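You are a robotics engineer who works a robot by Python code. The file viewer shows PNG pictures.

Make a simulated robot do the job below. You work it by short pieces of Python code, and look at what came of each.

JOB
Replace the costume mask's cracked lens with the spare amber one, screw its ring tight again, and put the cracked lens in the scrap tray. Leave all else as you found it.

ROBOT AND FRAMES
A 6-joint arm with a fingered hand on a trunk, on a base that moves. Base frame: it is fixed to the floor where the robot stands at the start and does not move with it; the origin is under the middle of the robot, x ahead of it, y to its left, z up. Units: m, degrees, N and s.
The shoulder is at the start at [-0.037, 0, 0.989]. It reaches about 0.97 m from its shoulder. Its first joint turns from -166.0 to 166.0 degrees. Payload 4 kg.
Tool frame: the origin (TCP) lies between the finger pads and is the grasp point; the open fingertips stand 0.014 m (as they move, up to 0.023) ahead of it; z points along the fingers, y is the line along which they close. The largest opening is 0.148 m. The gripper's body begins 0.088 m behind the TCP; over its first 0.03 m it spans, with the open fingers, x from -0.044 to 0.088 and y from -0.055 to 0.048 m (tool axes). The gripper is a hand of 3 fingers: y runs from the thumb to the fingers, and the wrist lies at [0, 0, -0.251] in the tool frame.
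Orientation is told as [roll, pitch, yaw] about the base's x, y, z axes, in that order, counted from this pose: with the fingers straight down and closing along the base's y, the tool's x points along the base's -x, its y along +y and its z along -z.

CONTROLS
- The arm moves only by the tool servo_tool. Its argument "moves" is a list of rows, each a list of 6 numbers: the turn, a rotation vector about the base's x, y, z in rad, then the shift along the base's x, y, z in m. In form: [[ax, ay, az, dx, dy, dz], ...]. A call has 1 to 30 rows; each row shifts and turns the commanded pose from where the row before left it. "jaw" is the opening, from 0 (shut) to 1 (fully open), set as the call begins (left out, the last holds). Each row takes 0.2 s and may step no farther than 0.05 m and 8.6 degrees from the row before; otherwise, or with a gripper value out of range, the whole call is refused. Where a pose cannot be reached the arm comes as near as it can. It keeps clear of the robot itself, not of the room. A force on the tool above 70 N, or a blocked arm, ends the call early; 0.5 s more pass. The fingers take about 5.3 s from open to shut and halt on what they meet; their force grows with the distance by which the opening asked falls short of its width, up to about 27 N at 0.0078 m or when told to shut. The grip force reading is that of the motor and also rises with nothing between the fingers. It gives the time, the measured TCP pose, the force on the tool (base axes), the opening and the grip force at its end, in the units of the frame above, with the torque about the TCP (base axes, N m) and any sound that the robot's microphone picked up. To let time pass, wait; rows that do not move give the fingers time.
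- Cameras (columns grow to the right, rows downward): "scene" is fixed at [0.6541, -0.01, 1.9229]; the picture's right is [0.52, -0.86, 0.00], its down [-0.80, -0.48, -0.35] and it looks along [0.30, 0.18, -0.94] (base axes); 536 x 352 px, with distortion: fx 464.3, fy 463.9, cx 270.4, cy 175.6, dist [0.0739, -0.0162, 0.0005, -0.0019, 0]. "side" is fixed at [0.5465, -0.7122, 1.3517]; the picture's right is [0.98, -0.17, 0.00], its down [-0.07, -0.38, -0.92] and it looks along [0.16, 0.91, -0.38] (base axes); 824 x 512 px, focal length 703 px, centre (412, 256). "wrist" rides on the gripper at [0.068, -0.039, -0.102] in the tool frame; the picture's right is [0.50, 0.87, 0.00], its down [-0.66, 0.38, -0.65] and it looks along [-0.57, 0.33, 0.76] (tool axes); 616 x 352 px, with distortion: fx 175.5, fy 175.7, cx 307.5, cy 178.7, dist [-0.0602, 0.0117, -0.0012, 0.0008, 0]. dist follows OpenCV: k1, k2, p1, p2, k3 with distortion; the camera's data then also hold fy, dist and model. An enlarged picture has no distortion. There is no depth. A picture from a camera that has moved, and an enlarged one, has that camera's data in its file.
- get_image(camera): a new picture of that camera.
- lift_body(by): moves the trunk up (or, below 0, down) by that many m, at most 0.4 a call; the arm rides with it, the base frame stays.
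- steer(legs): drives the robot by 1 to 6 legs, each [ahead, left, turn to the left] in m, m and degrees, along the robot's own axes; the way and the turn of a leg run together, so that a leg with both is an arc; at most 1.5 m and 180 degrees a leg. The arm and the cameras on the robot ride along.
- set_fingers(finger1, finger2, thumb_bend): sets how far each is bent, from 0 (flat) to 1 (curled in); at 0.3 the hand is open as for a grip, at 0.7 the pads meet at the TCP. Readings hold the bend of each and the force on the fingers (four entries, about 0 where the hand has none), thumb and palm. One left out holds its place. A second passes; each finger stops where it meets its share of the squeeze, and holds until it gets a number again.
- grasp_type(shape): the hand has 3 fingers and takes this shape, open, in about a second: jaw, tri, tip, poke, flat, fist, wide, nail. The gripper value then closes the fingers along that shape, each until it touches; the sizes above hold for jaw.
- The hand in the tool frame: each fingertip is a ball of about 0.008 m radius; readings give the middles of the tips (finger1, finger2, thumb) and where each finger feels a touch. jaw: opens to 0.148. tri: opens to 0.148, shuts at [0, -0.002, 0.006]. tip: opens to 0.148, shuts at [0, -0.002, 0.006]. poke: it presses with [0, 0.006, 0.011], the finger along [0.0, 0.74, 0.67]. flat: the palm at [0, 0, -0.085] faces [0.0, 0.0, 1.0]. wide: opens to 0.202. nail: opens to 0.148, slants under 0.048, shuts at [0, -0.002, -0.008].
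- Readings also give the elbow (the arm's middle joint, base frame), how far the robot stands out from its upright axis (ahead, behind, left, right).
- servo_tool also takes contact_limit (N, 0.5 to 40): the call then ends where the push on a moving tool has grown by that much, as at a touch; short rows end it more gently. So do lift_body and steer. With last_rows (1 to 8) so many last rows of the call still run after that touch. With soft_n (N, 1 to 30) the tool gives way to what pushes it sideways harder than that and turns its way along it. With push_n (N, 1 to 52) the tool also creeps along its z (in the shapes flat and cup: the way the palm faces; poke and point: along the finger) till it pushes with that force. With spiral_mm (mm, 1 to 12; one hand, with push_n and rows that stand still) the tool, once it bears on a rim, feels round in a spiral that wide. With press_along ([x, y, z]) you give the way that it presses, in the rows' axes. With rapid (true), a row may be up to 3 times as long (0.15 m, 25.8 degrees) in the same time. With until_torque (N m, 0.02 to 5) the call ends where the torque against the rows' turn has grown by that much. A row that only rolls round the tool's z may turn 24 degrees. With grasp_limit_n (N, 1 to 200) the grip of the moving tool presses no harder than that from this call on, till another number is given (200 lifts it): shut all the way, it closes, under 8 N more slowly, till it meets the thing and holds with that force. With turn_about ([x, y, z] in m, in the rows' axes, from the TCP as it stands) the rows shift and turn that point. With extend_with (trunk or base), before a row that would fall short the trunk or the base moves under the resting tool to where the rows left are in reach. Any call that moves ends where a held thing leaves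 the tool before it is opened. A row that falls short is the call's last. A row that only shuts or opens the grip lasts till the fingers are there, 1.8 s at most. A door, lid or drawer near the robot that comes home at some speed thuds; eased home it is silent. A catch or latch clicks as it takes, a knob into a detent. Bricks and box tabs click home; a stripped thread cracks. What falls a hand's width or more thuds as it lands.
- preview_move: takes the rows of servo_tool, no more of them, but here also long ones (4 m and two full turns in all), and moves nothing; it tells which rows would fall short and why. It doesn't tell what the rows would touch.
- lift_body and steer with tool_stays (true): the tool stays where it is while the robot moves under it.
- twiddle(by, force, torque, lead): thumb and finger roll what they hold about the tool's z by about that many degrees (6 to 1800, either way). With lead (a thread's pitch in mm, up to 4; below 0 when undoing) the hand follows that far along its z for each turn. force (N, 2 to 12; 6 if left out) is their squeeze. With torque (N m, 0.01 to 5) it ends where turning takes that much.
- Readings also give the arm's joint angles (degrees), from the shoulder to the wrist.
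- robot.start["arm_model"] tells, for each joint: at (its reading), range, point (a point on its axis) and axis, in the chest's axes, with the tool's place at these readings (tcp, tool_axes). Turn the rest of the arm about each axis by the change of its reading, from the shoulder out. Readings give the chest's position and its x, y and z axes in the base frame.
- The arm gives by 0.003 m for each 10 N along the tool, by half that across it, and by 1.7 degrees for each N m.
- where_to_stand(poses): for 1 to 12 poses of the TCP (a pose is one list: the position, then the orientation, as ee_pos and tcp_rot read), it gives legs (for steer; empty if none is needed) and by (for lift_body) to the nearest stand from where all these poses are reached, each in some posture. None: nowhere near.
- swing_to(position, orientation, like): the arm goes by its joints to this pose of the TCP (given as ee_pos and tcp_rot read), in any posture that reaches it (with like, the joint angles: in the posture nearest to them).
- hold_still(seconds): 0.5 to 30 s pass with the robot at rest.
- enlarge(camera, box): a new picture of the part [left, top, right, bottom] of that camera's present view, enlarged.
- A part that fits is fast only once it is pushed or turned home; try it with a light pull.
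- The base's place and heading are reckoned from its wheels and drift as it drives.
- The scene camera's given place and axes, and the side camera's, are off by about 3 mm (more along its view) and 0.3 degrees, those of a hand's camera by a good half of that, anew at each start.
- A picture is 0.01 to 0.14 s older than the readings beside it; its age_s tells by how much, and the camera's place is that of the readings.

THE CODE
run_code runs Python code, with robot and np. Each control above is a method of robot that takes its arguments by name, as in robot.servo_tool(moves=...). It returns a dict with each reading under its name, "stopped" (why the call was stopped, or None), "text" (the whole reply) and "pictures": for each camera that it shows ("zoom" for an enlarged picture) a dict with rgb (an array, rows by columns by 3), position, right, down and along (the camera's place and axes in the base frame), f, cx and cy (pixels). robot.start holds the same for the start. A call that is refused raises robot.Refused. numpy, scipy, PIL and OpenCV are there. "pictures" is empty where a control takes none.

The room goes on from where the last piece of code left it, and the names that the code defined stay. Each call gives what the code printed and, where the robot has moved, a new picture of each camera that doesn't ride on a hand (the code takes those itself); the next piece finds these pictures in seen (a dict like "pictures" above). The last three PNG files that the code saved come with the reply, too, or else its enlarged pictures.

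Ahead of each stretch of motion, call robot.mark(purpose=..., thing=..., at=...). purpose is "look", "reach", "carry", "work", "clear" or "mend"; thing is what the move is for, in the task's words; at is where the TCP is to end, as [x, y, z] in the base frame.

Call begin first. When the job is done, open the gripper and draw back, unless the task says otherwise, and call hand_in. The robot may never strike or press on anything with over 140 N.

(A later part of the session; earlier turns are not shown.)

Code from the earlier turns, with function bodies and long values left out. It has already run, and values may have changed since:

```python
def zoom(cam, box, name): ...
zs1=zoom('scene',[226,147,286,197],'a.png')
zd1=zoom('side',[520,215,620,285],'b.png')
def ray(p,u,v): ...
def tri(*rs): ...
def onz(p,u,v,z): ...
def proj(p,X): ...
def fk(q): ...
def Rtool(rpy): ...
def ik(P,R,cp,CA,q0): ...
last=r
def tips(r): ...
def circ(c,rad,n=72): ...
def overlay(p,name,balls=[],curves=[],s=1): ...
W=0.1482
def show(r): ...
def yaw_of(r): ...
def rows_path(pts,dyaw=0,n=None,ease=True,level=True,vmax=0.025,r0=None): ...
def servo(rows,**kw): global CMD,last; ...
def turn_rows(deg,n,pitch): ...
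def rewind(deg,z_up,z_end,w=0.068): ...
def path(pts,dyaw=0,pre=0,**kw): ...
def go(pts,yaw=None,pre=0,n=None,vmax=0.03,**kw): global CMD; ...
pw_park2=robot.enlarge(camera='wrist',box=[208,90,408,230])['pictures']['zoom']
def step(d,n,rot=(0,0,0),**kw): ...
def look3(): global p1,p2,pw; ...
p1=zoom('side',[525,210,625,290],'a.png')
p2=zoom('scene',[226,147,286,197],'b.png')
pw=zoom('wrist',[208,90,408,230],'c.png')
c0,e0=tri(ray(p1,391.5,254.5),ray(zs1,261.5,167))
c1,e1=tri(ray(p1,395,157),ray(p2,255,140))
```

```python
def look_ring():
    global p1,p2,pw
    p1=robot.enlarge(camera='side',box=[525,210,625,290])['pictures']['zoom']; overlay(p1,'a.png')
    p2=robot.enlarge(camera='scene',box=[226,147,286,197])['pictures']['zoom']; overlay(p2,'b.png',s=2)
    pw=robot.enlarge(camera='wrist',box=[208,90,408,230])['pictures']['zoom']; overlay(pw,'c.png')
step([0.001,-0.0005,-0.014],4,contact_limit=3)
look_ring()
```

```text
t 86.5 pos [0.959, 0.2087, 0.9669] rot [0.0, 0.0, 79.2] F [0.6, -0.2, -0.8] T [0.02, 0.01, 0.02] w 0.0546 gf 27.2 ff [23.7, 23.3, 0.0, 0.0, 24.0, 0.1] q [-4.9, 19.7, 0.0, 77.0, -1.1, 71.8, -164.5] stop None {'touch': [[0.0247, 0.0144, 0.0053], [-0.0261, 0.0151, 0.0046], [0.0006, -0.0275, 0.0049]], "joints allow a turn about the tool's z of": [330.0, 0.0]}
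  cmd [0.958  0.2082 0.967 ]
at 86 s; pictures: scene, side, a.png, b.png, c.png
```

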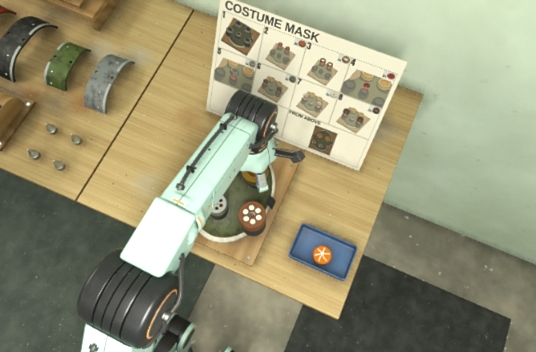

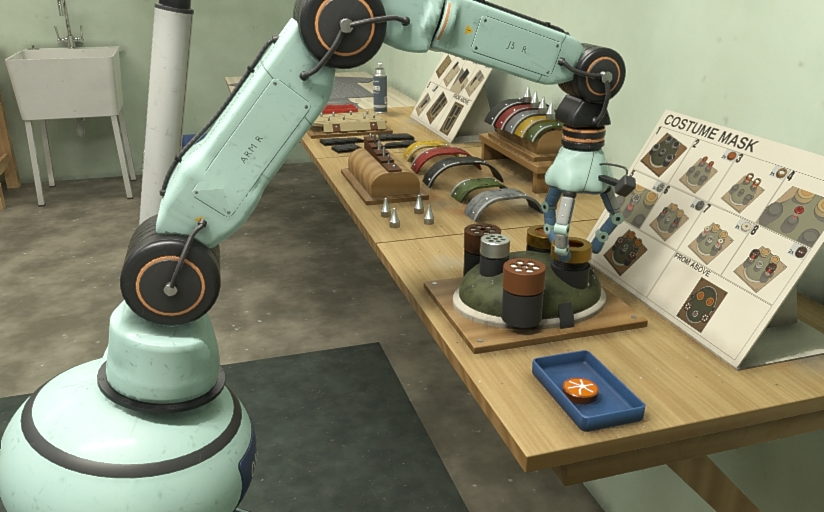

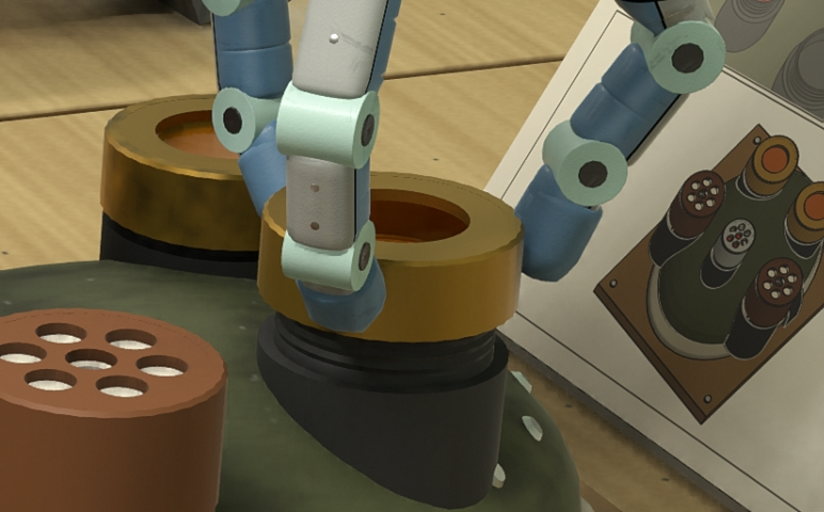

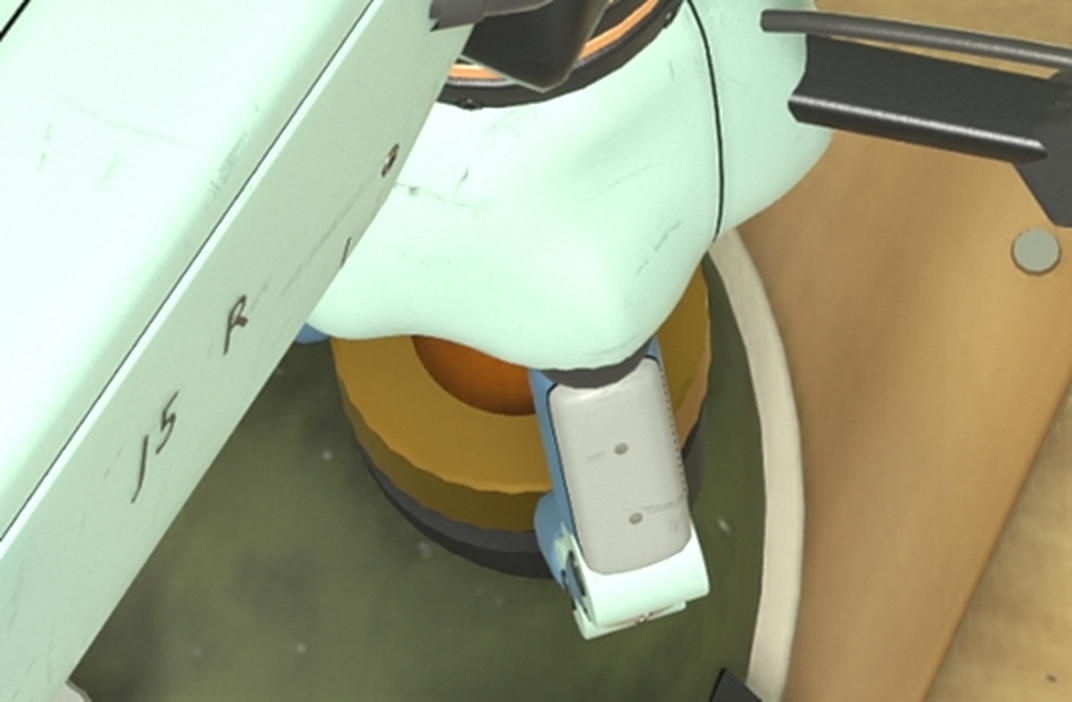

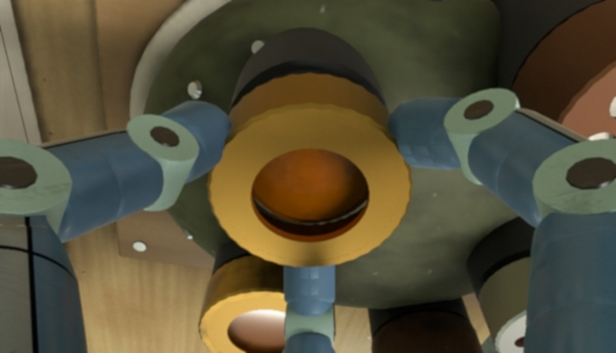

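```python
step([0,0,-0.0065],5,contact_limit=5)
look_ring()
```

```text
t 88.4 pos [0.9589, 0.208, 0.9606] rot [0.0, 0.0, 79.3] F [-0.2, -1.7, 1.0] T [0.03, 0.03, 0.03] w 0.0546 gf 26.4 ff [23.4, 24.2, 0.1, 0.1, 24.0, 0.0] q [-4.8, 19.9, 0.0, 77.5, -1.1, 71.1, -164.5] stop stopped in row 5: the force on the tool changed by as much as was asked; the commanded pose now lies on the row's line, as far along as the tool got {'touch': [[0.0245, 0.0156, 0.0043], [-0.0261, 0.015, 0.0053], [-0.0002, -0.0291, 0.0047]], "joints allow a turn about the tool's z of": [330.0, 0.0], 'stopped in row 5': "the force on the tool changed by as much as was asked; the commanded pose now lies on the row's line, as far along as the tool got"}
  (cmd reset) ['time: 88.4', 'ee_pos: [0.9589, 0.208, 0.9606]']
  cmd [0.9589 0.208  0.9606]
at 88 s; pictures: scene, side, a.png, b.png, c.png
```

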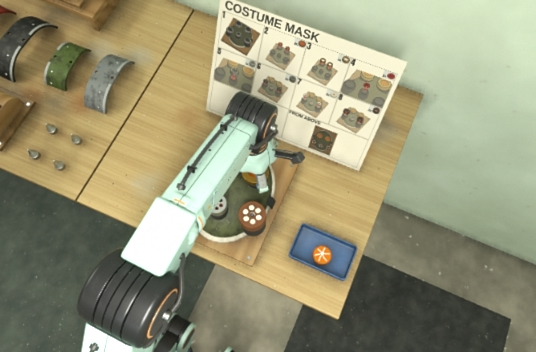

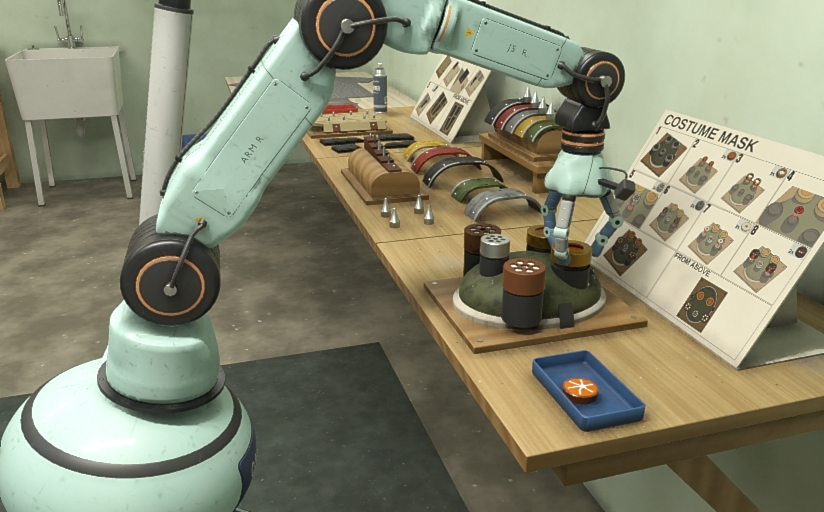

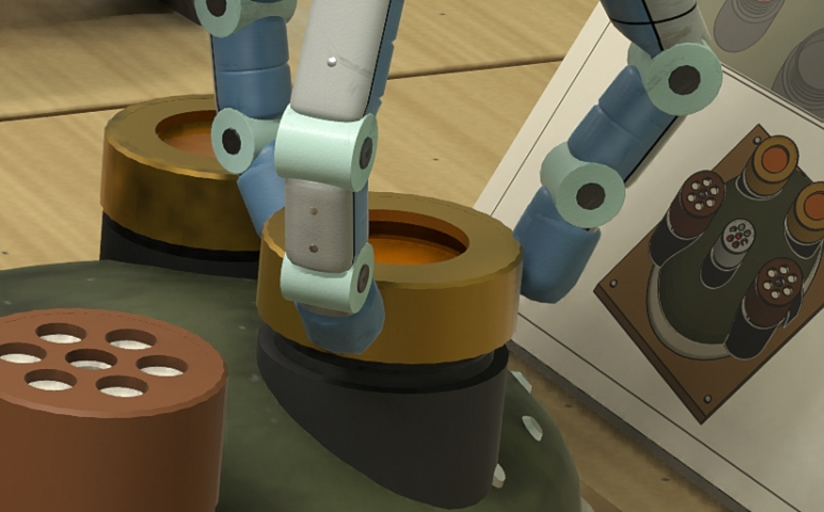

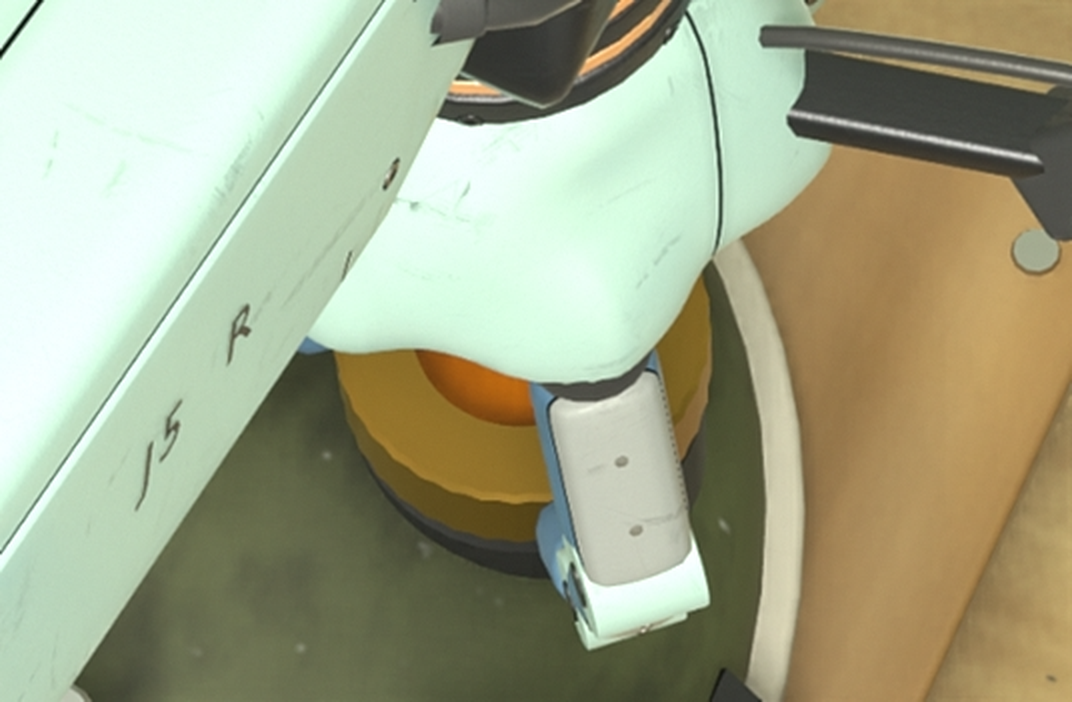

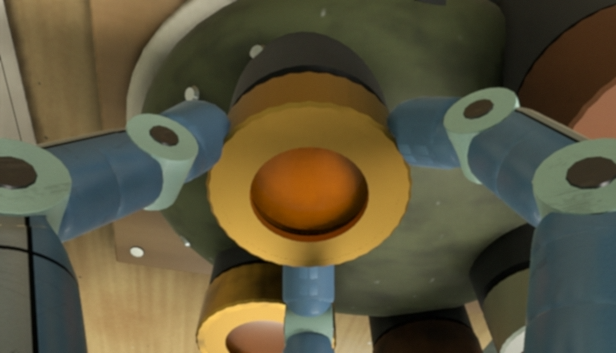

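```python
robot.mark(purpose="work",thing="ring",at=[0.958,0.208,0.957])
rows=turn_rows(-110,8,0.003); rows[:2,5]-=0.0006
servo(rows,until_torque=0.25); back=110
pA=zoom('side',[525,210,625,290],'d.png')
if not last['stopped'] and np.linalg.norm(last['force'])<10 and abs(last['wrist_torque'][2])<0.15:
    servo(turn_rows(-217,12,0.003),until_torque=0.25); back+=217
pB=zoom('side',[525,210,625,290],'e.png')
```

```text
t 90.3 pos [0.9569, 0.2083, 0.9611] rot [-0.2, -0.2, -31.0] F [-1.4, -2.0, 2.6] T [0.0, 0.02, 0.04] w 0.0546 gf 26.6 ff [23.3, 23.5, 0.0, 0.1, 25.6, 0.0] q [-4.9, 19.9, 0.0, 77.8, -1.2, 70.9, -54.2] stop None {'touch': [[0.0243, 0.0144, 0.0049], [-0.026, 0.0133, 0.0054], [0.0001, -0.03, 0.0051]], "joints allow a turn about the tool's z of": [220.0, -110.0]}
  cmd [0.9589 0.208  0.9585]
d.png (512, 824, 3) {'position': array([ 0.5465, -0.7122,  1.3517]), 'right': array([ 0.9847, -0.174 ,  0.    ]), 'down': array([-0.0667, -0.3775, -0.9236]), 'along': array([ 0.1607,  0.9095, -0.3834]), 'f': 4501.5, 'cx': -631.2, 'cy': 294.4, 'age_s': 0.086}
t 93.2 pos [0.9588, 0.2086, 0.9588] rot [0.0, -0.1, 112.1] F [-0.4, 0.8, 5.8] T [0.02, -0.03, 0.03] w 0.0546 gf 27.4 ff [24.3, 24.7, 0.0, 0.0, 24.5, 0.1] q [-4.8, 20.1, 0.0, 77.8, -0.9, 70.7, 162.6] stop None {'touch': [[0.0253, 0.0156, 0.0054], [-0.0263, 0.0137, 0.005], [-0.0003, -0.0293, 0.0044]], "joints allow a turn about the tool's z of": [10.0, -330.0]}
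  cmd [0.9589 0.208  0.9567]
e.png (512, 824, 3) {'position': array([ 0.5465, -0.7122,  1.3517]), 'right': array([ 0.9847, -0.174 ,  0.    ]), 'down': array([-0.0667, -0.3775, -0.9236]), 'along': array([ 0.1607,  0.9095, -0.3834]), 'f': 4501.5, 'cx': -631.2, 'cy': 294.4, 'age_s': 0.099}
at 93 s; pictures: scene, side, d.png, e.png
```

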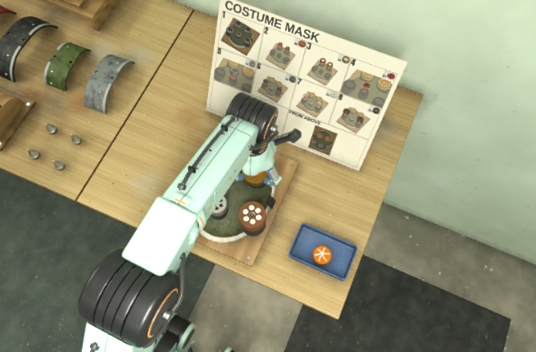

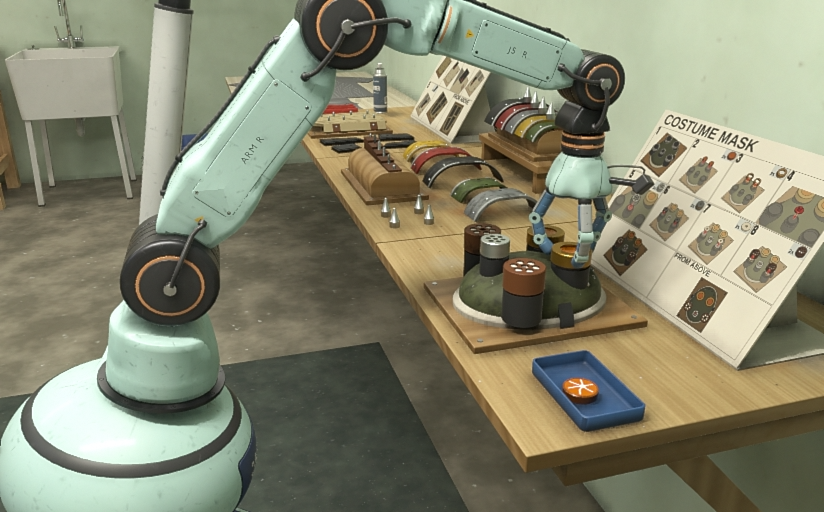

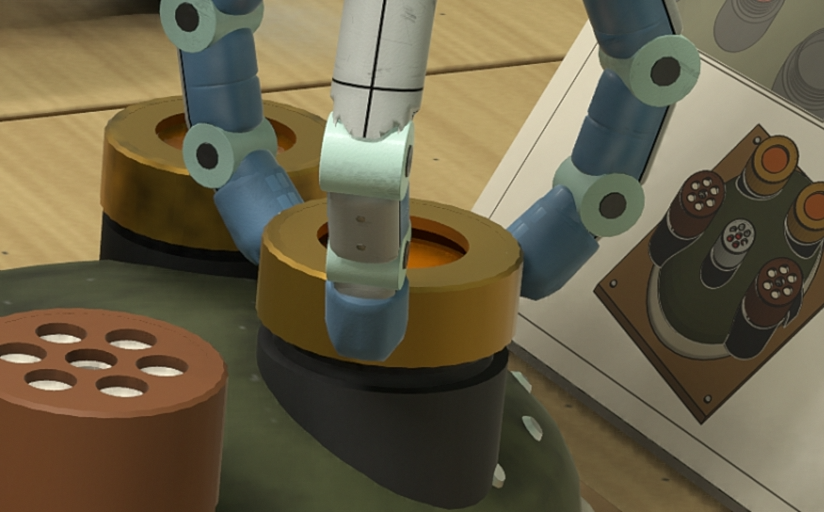

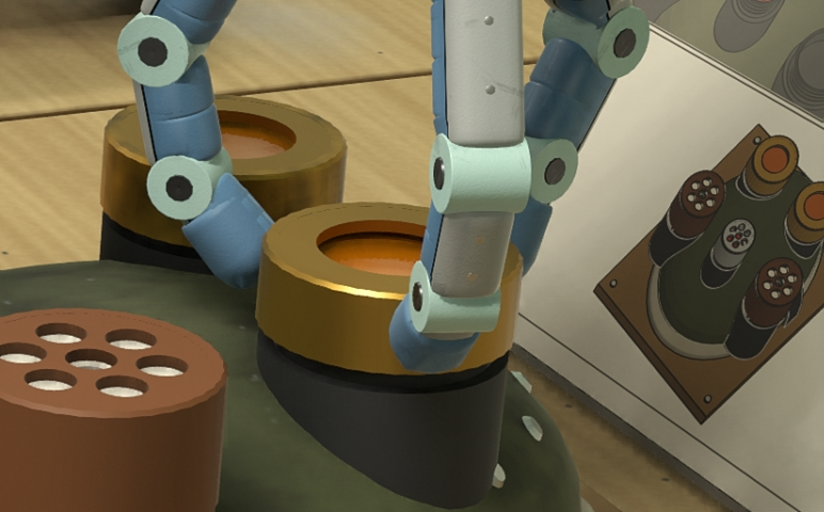

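```python
rewind(255,0.9655,0.9588)
if not last['stopped']:
    servo(np.zeros((4,6)),jaw=0.045/W)
p=zoom('side',[525,210,625,290],'b.png')
```

```text
t 97.7 pos [0.9585, 0.2091, 0.9597] rot [0.2, 0.0, 7.5] F [-0.2, 0.0, 0.5] T [0.0, 0.0, 0.02] w 0.068 gf 0.0 ff [0.1, 0.0, 0.0, 0.1, 0.0, 0.0] q [-4.8, 20.0, 0.0, 77.7, -0.9, 70.7, -92.8] stop None {"joints allow a turn about the tool's z of": [260.0, -80.0]}
  cmd [0.9589 0.208  0.9588]
t 99.3 pos [0.9587, 0.2081, 0.959] rot [0.1, 0.0, 7.4] F [-0.3, -0.9, 0.1] T [-0.03, 0.02, -0.02] w 0.0546 gf 26.9 ff [23.6, 23.0, 0.0, 0.0, 24.4, 0.0] q [-4.8, 20.1, 0.0, 77.8, -1.0, 70.7, -92.6] stop None {'mean force': [-0.26, -0.34, 0.07], 'touch': [[0.0259, 0.0148, 0.006], [-0.0235, 0.0153, 0.0052], [-0.0011, -0.0298, 0.0049]], "joints allow a turn about the tool's z of": [260.0, -80.0]}
  cmd [0.9589 0.208  0.9588]
b.png (512, 824, 3) {'position': array([ 0.5465, -0.7122,  1.3517]), 'right': array([ 0.9847, -0.174 ,  0.    ]), 'down': array([-0.0667, -0.3775, -0.9236]), 'along': array([ 0.1607,  0.9095, -0.3834]), 'f': 4501.5, 'cx': -631.2, 'cy': 294.4, 'age_s': 0.094}
at 99 s; pictures: scene, side, b.png
```

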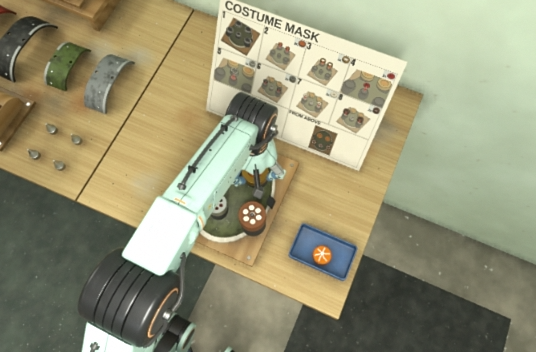

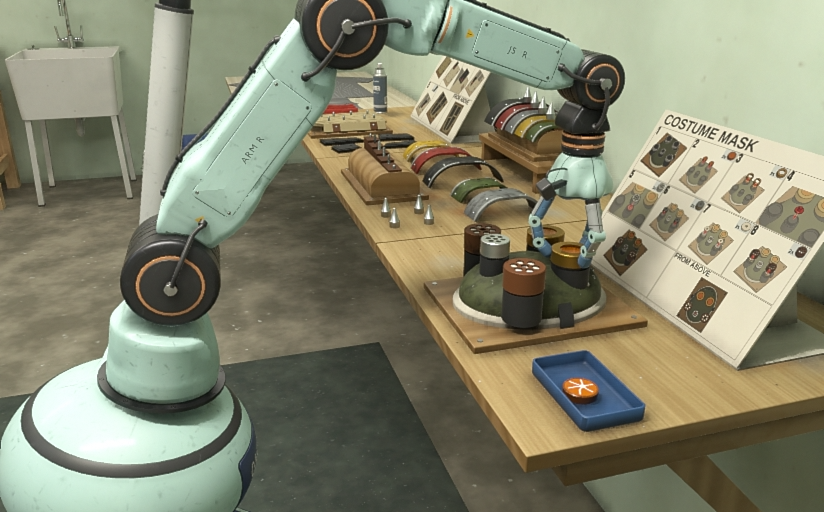

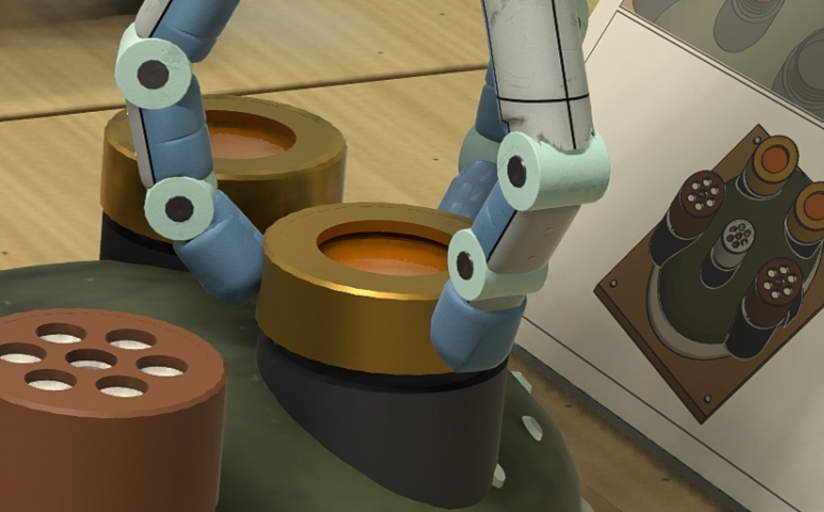

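```python
y_start=yaw_of(last)
rows=np.vstack([turn_rows(-150,9,0.0027),turn_rows(-24,3,0.0027),turn_rows(-72,18,0.0027)])
servo(rows,until_torque=0.3); print('turned',yaw_of(last)-y_start); print(last['text'])
p=zoom('side',[525,210,625,290],'b.png')
```

```text
t 105.7 pos [0.9571, 0.2094, 0.9576] rot [0.1, -0.3, 129.7] F [-1.1, 0.4, 0.6] T [0.0, -0.03, 0.25] w 0.0539 gf 26.7 ff [25.7, 23.9, 0.0, 0.0, 23.7, 0.0] q [-4.9, 20.0, 0.0, 78.2, -0.9, 70.4, 145.1] stop stopped in row 29: the torque grew by the amount asked; the commanded pose is now the measured one {'touch': [[0.0268, 0.0139, 0.0062], [-0.0223, 0.0155, 0.0046], [0.0006, -0.0295, 0.0056]], "joints allow a turn about the tool's z of": [20.0, -310.0], 'stopped in row 29': 'the torque grew by the amount asked; the commanded pose is now the measured one'}
  (cmd reset) ['time: 105.7', 'ee_pos: [0.9571, 0.2094, 0.9576]']
  cmd [0.9571 0.2094 0.9576]
turned -237.70000000000002
time: 105.7
ee_pos: [0.9571, 0.2094, 0.9576]
tcp_rot: [0.1, -0.3, 129.7]
force: [-1.1, 0.4, 0.6]
wrist_torque: [0.0, -0.03, 0.25]
width: 0.0539
grasp_force: 26.7
shape: jaw
bend: [0.56, 0.57, 0.55]
finger forces: [25.7, 23.9, 0.0, 0.0, 23.7, 0.0]
fingertips: [[0.031, 0.017, 0.0059], [-0.028, 0.0186, 0.0047], [0.0004, -0.0342, 0.0053]]
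touch: [[0.0268, 0.0139, 0.0062], [-0.0223, 0.0155, 0.0046], [0.0006, -0.0295, 0.0056]]
joint angles: [-4.9, 20.0, 0.0, 78.2, -0.9, 70.4, 145.1]
elbow: [0.6199, 0.183, 1.2888]
joints allow a turn about the tool's z of: [20.0, -310.0]
trunk travel left (down, up): [-0.138, 0.179]
robot x, y, heading: [0.4319, 0.1719, -0.4]
stands out: [0.631, 0.317, 0.333, 0.26]
chest position: [0.3645, 0.1676, 0.995]
chest axes: [[0.9797, -0.0055, -0.2003], [0.0056, 1.0, 0.0], [0.2003, -0.0011, 0.9797]]
stopped in row 29: the torque grew by the amount asked; the commanded pose is now the measured one
b.png (512, 824, 3) {'position': array([ 0.5465, -0.7122,  1.3517]), 'right': array([ 0.9847, -0.174 ,  0.    ]), 'down': array([-0.0667, -0.3775, -0.9236]), 'along': array([ 0.1607,  0.9095, -0.3834]), 'f': 4501.5, 'cx': -631.2, 'cy': 294.4, 'age_s': 0.092}
at 106 s; pictures: scene, side, b.png
```

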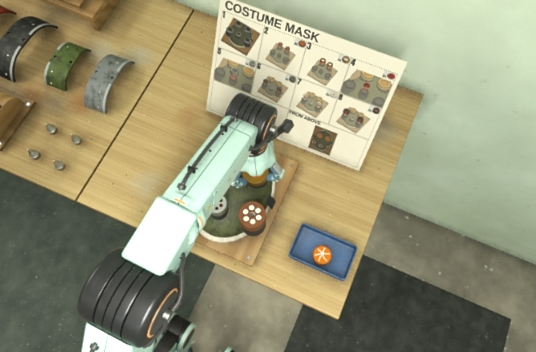

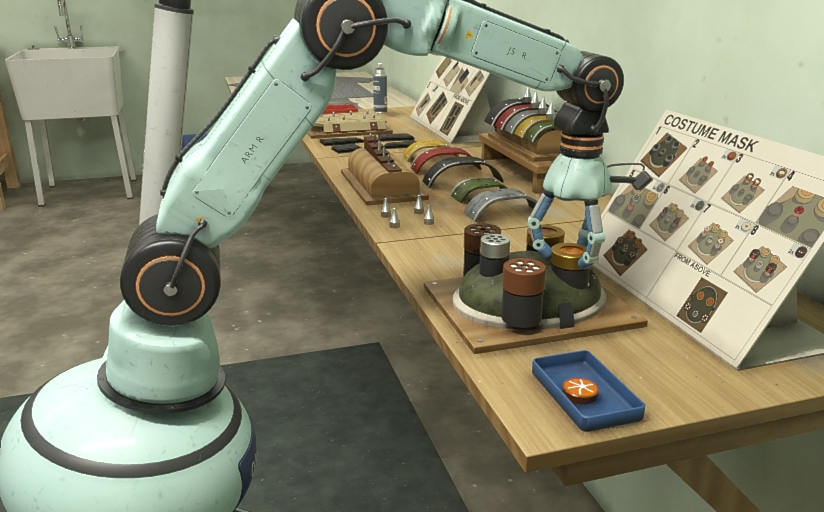

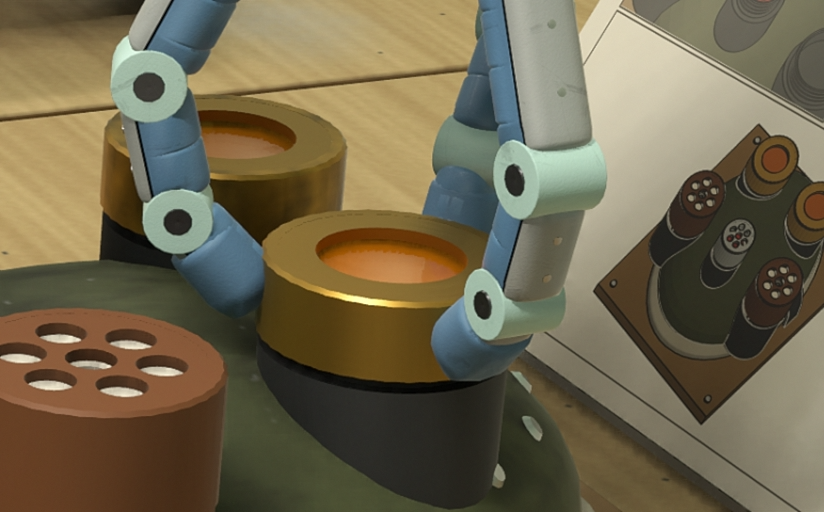

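```python
import cv2
def shift_v(a,b,box):
    l,t,r,bt=box
    A=a['rgb'].astype(np.float32).mean(2); B=b['rgb'].astype(np.float32).mean(2)
    ga=cv2.Sobel(cv2.GaussianBlur(A,(0,0),1),cv2.CV_32F,0,1); gb=cv2.Sobel(cv2.GaussianBlur(B,(0,0),1),cv2.CV_32F,0,1)
    best=[]
    for s in np.arange(-4,4.01,0.1):
        M=np.float32([[1,0,0],[0,1,s]]); w=cv2.warpAffine(ga,M,(A.shape[1],A.shape[0]),flags=cv2.INTER_CUBIC)[t:bt,l:r]; g=gb[t:bt,l:r]
        best.append(((w*g).sum()/np.sqrt((w*w).sum()*(g*g).sum()),s))
    return max(best)
pn=zoom('side',[520,215,620,285],'a.png')
for box in [(330,380,450,405),(345,215,470,245),(370,195,450,212),(130,60,300,85),(660,170,800,420)]:
    print(box,shift_v(zd1,pn,box))
```

```text
a.png (512, 824, 3) {'position': array([ 0.5465, -0.7122,  1.3517]), 'right': array([ 0.9847, -0.174 ,  0.    ]), 'down': array([-0.0667, -0.3775, -0.9236]), 'along': array([ 0.1607,  0.9095, -0.3834]), 'f': 5144.5, 'cx': -743.7, 'cy': 299.9, 'age_s': 0.092}
(330, 380, 450, 405) (np.float32(0.98380256), np.float64(0.5000000000000036))
(345, 215, 470, 245) (np.float32(0.59768915), np.float64(0.9000000000000039))
(370, 195, 450, 212) (np.float32(0.9838914), np.float64(0.4000000000000039))
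(130, 60, 300, 85) (np.float32(0.7166892), np.float64(3.552713678800501e-15))
(660, 170, 800, 420) (np.float32(0.98988104), np.float64(3.552713678800501e-15))
at 106 s; pictures: a.png
```

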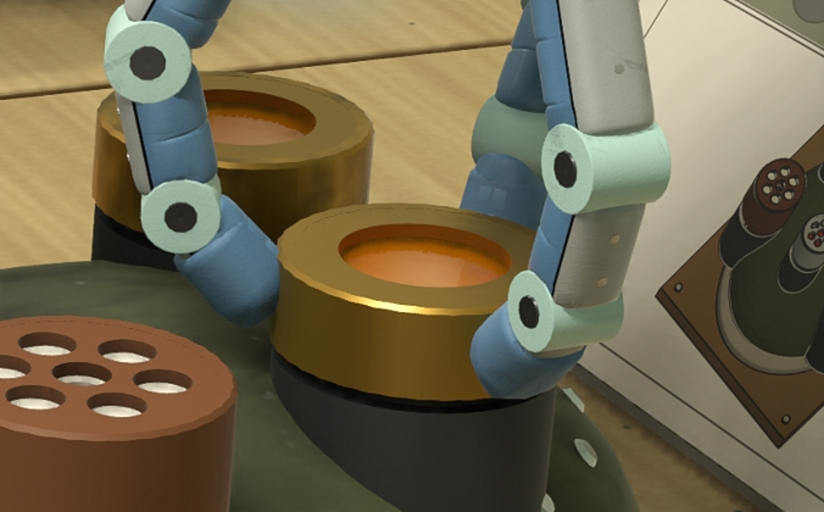

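```python
y0=yaw_of(last)
servo(turn_rows(-5,5,0.0),until_torque=0.25); print('turned',yaw_of(last)-y0); print([l for l in last['text'].splitlines() if 'sound' in l or 'heard' in l])
pn2=zoom('side',[520,215,620,285],'a.png')
for box in [(330,380,450,405),(370,195,450,212)]: print(shift_v(zd1,pn2,box))
```

```text
t 107.6 pos [0.9572, 0.2093, 0.9576] rot [0.1, -0.1, 127.1] F [0.2, 0.1, -0.4] T [0.05, 0.0, 0.47] w 0.0539 gf 26.9 ff [24.3, 24.3, 0.1, 0.1, 23.9, 0.1] q [-4.9, 19.9, 0.0, 78.4, -0.9, 70.2, 147.7] stop stopped in row 5: the torque grew by the amount asked; the commanded pose is now the measured one {'touch': [[0.0263, 0.0141, 0.0062], [-0.0247, 0.0153, 0.0051], [-0.0002, -0.0304, 0.0058]], "joints allow a turn about the tool's z of": [20.0, -320.0], 'stopped in row 5': 'the torque grew by the amount asked; the commanded pose is now the measured one'}
  (cmd reset) ['time: 107.6', 'ee_pos: [0.9572, 0.2093, 0.9576]']
  cmd [0.9572 0.2093 0.9576]
turned -2.5999999999999943
[]
a.png (512, 824, 3) {'position': array([ 0.5465, -0.7122,  1.3517]), 'right': array([ 0.9847, -0.174 ,  0.    ]), 'down': array([-0.0667, -0.3775, -0.9236]), 'along': array([ 0.1607,  0.9095, -0.3834]), 'f': 5144.5, 'cx': -743.7, 'cy': 299.9, 'age_s': 0.089}
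(np.float32(0.9920037), np.float64(0.6000000000000041))
(np.float32(0.97815424), np.float64(0.5000000000000036))
at 108 s; pictures: scene, side, a.png
```

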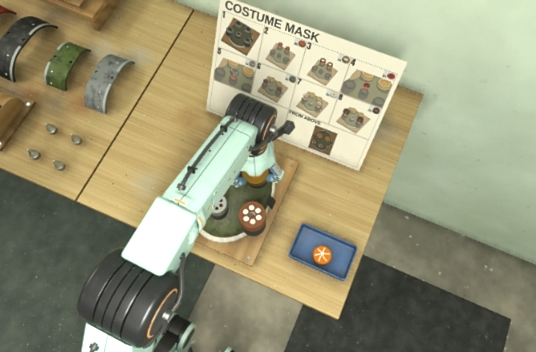

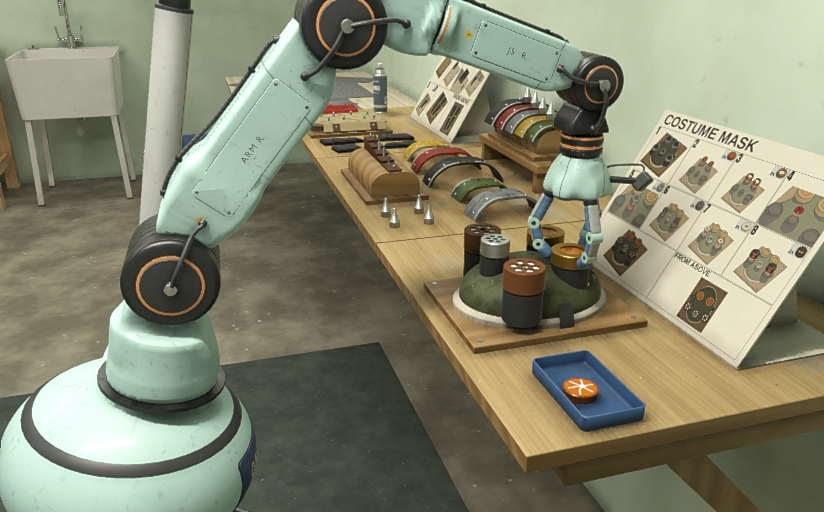

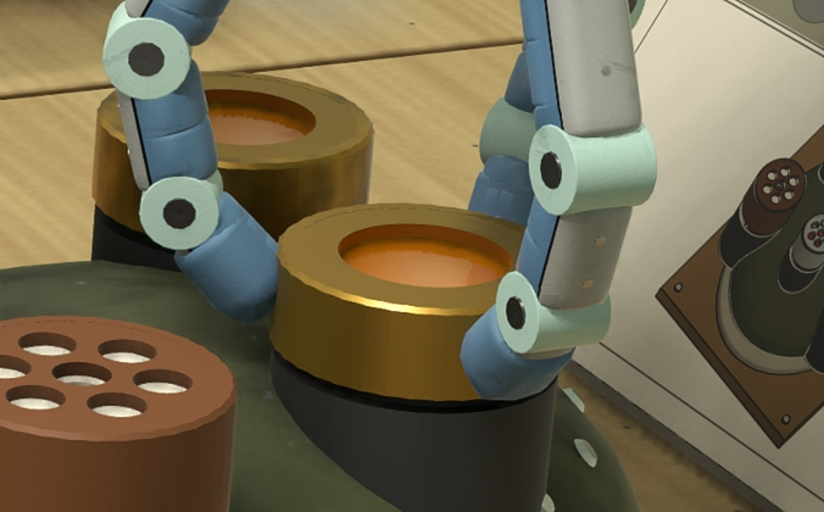

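```python
robot.mark(purpose="clear",thing="ring",at=[0.78,0.30,1.12])
servo(np.zeros((2,6)),jaw=0.07/W)
go([[0.9575,0.209,1.07],[0.78,0.30,1.12]],jaw=1.0,vmax=0.035)
p=zoom('side',[420,200,680,440],'a.png')
p=zoom('scene',[160,120,370,290],'b.png')
pn3=zoom('side',[520,215,620,285],'c.png')
for box in [(330,380,450,405),(370,195,450,212),(130,60,300,85)]: print(shift_v(zd1,pn3,box))
```

```text
t 108.7 pos [0.9571, 0.2095, 0.9575] rot [-0.2, -0.1, 126.2] F [-0.1, -0.3, -0.1] T [0.0, 0.01, 0.03] w 0.0712 gf 0.1 ff [0.1, 0.1, 0.0, 0.0, 0.0, 0.0] q [-4.9, 19.9, 0.0, 78.4, -0.9, 70.1, 148.5] stop None {'mean force': [0.24, -0.15, 0.26], "joints allow a turn about the tool's z of": [20.0, -320.0]}
  cmd [0.9572 0.2093 0.9576]
t 111.8 pos [0.7809, 0.2993, 1.1197] rot [-0.2, 0.0, 126.2] F [1.1, 0.2, -0.4] T [-0.01, -0.02, 0.01] w 0.1478 gf 0.0 ff [0.0, 0.0, 0.0, 0.1, 0.1, 0.1] q [-23.8, -7.3, 0.0, 91.2, -4.7, 85.4, 167.1] stop None {"joints allow a turn about the tool's z of": [0.0, -340.0]}
  cmd [0.78 0.3  1.12]
a.png (512, 824, 3) {'position': array([ 0.5465, -0.7122,  1.3517]), 'right': array([ 0.9847, -0.174 ,  0.    ]), 'down': array([-0.0667, -0.3775, -0.9236]), 'along': array([ 0.1607,  0.9095, -0.3834]), 'f': 1500.5, 'cx': 117.6, 'cy': 119.5, 'age_s': 0.09}
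b.png (351, 536, 3) {'position': array([ 0.6541, -0.01  ,  1.9229]), 'right': array([ 0.517, -0.856,  0.   ]), 'down': array([-0.8031, -0.485 , -0.3462]), 'along': array([ 0.2963,  0.1789, -0.9382]), 'f': 961.2, 'cx': 278.7, 'cy': 115.0, 'age_s': 0.107}
c.png (512, 824, 3) {'position': array([ 0.5465, -0.7122,  1.3517]), 'right': array([ 0.9847, -0.174 ,  0.    ]), 'down': array([-0.0667, -0.3775, -0.9236]), 'along': array([ 0.1607,  0.9095, -0.3834]), 'f': 5144.5, 'cx': -743.7, 'cy': 299.9, 'age_s': 0.09}
(np.float32(0.9970023), np.float64(0.1000000000000032))
(np.float32(0.98423827), np.float64(0.1000000000000032))
(np.float32(0.99178356), np.float64(3.552713678800501e-15))
at 112 s; pictures: scene, side, a.png, b.png, c.png
```

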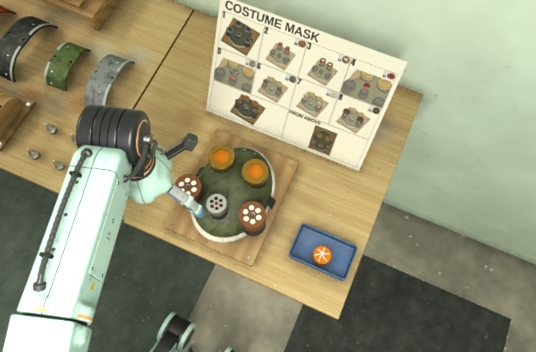

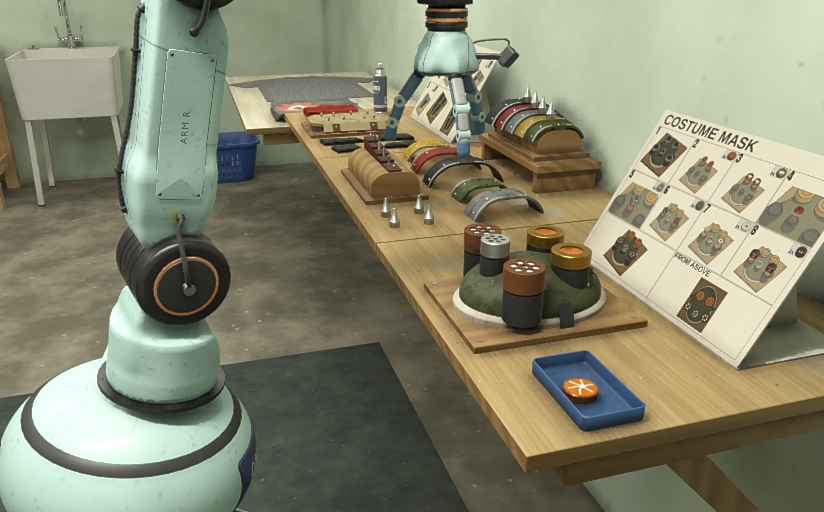

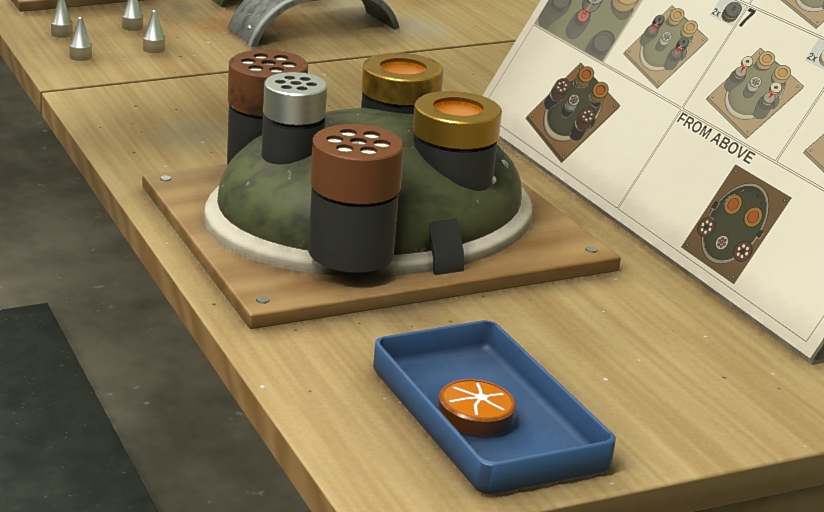

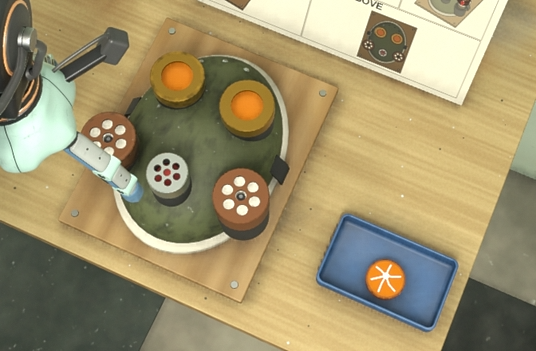

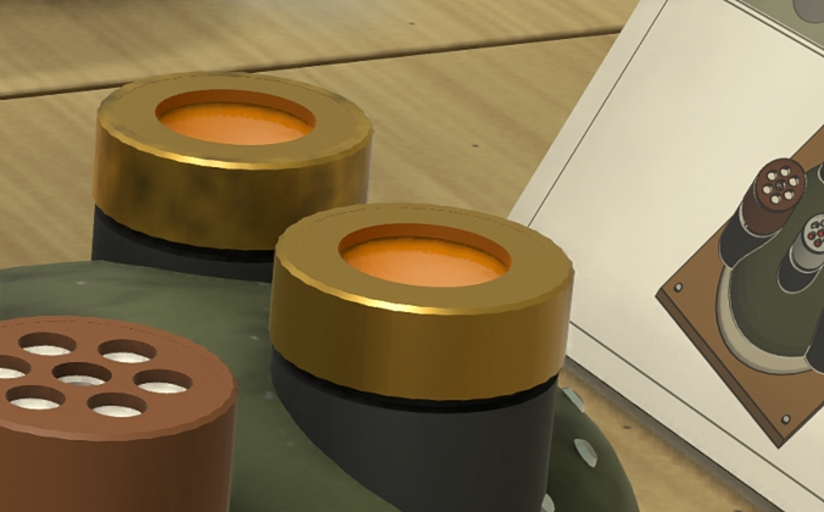

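Request:
hand_in()

```text
Handed in.
```

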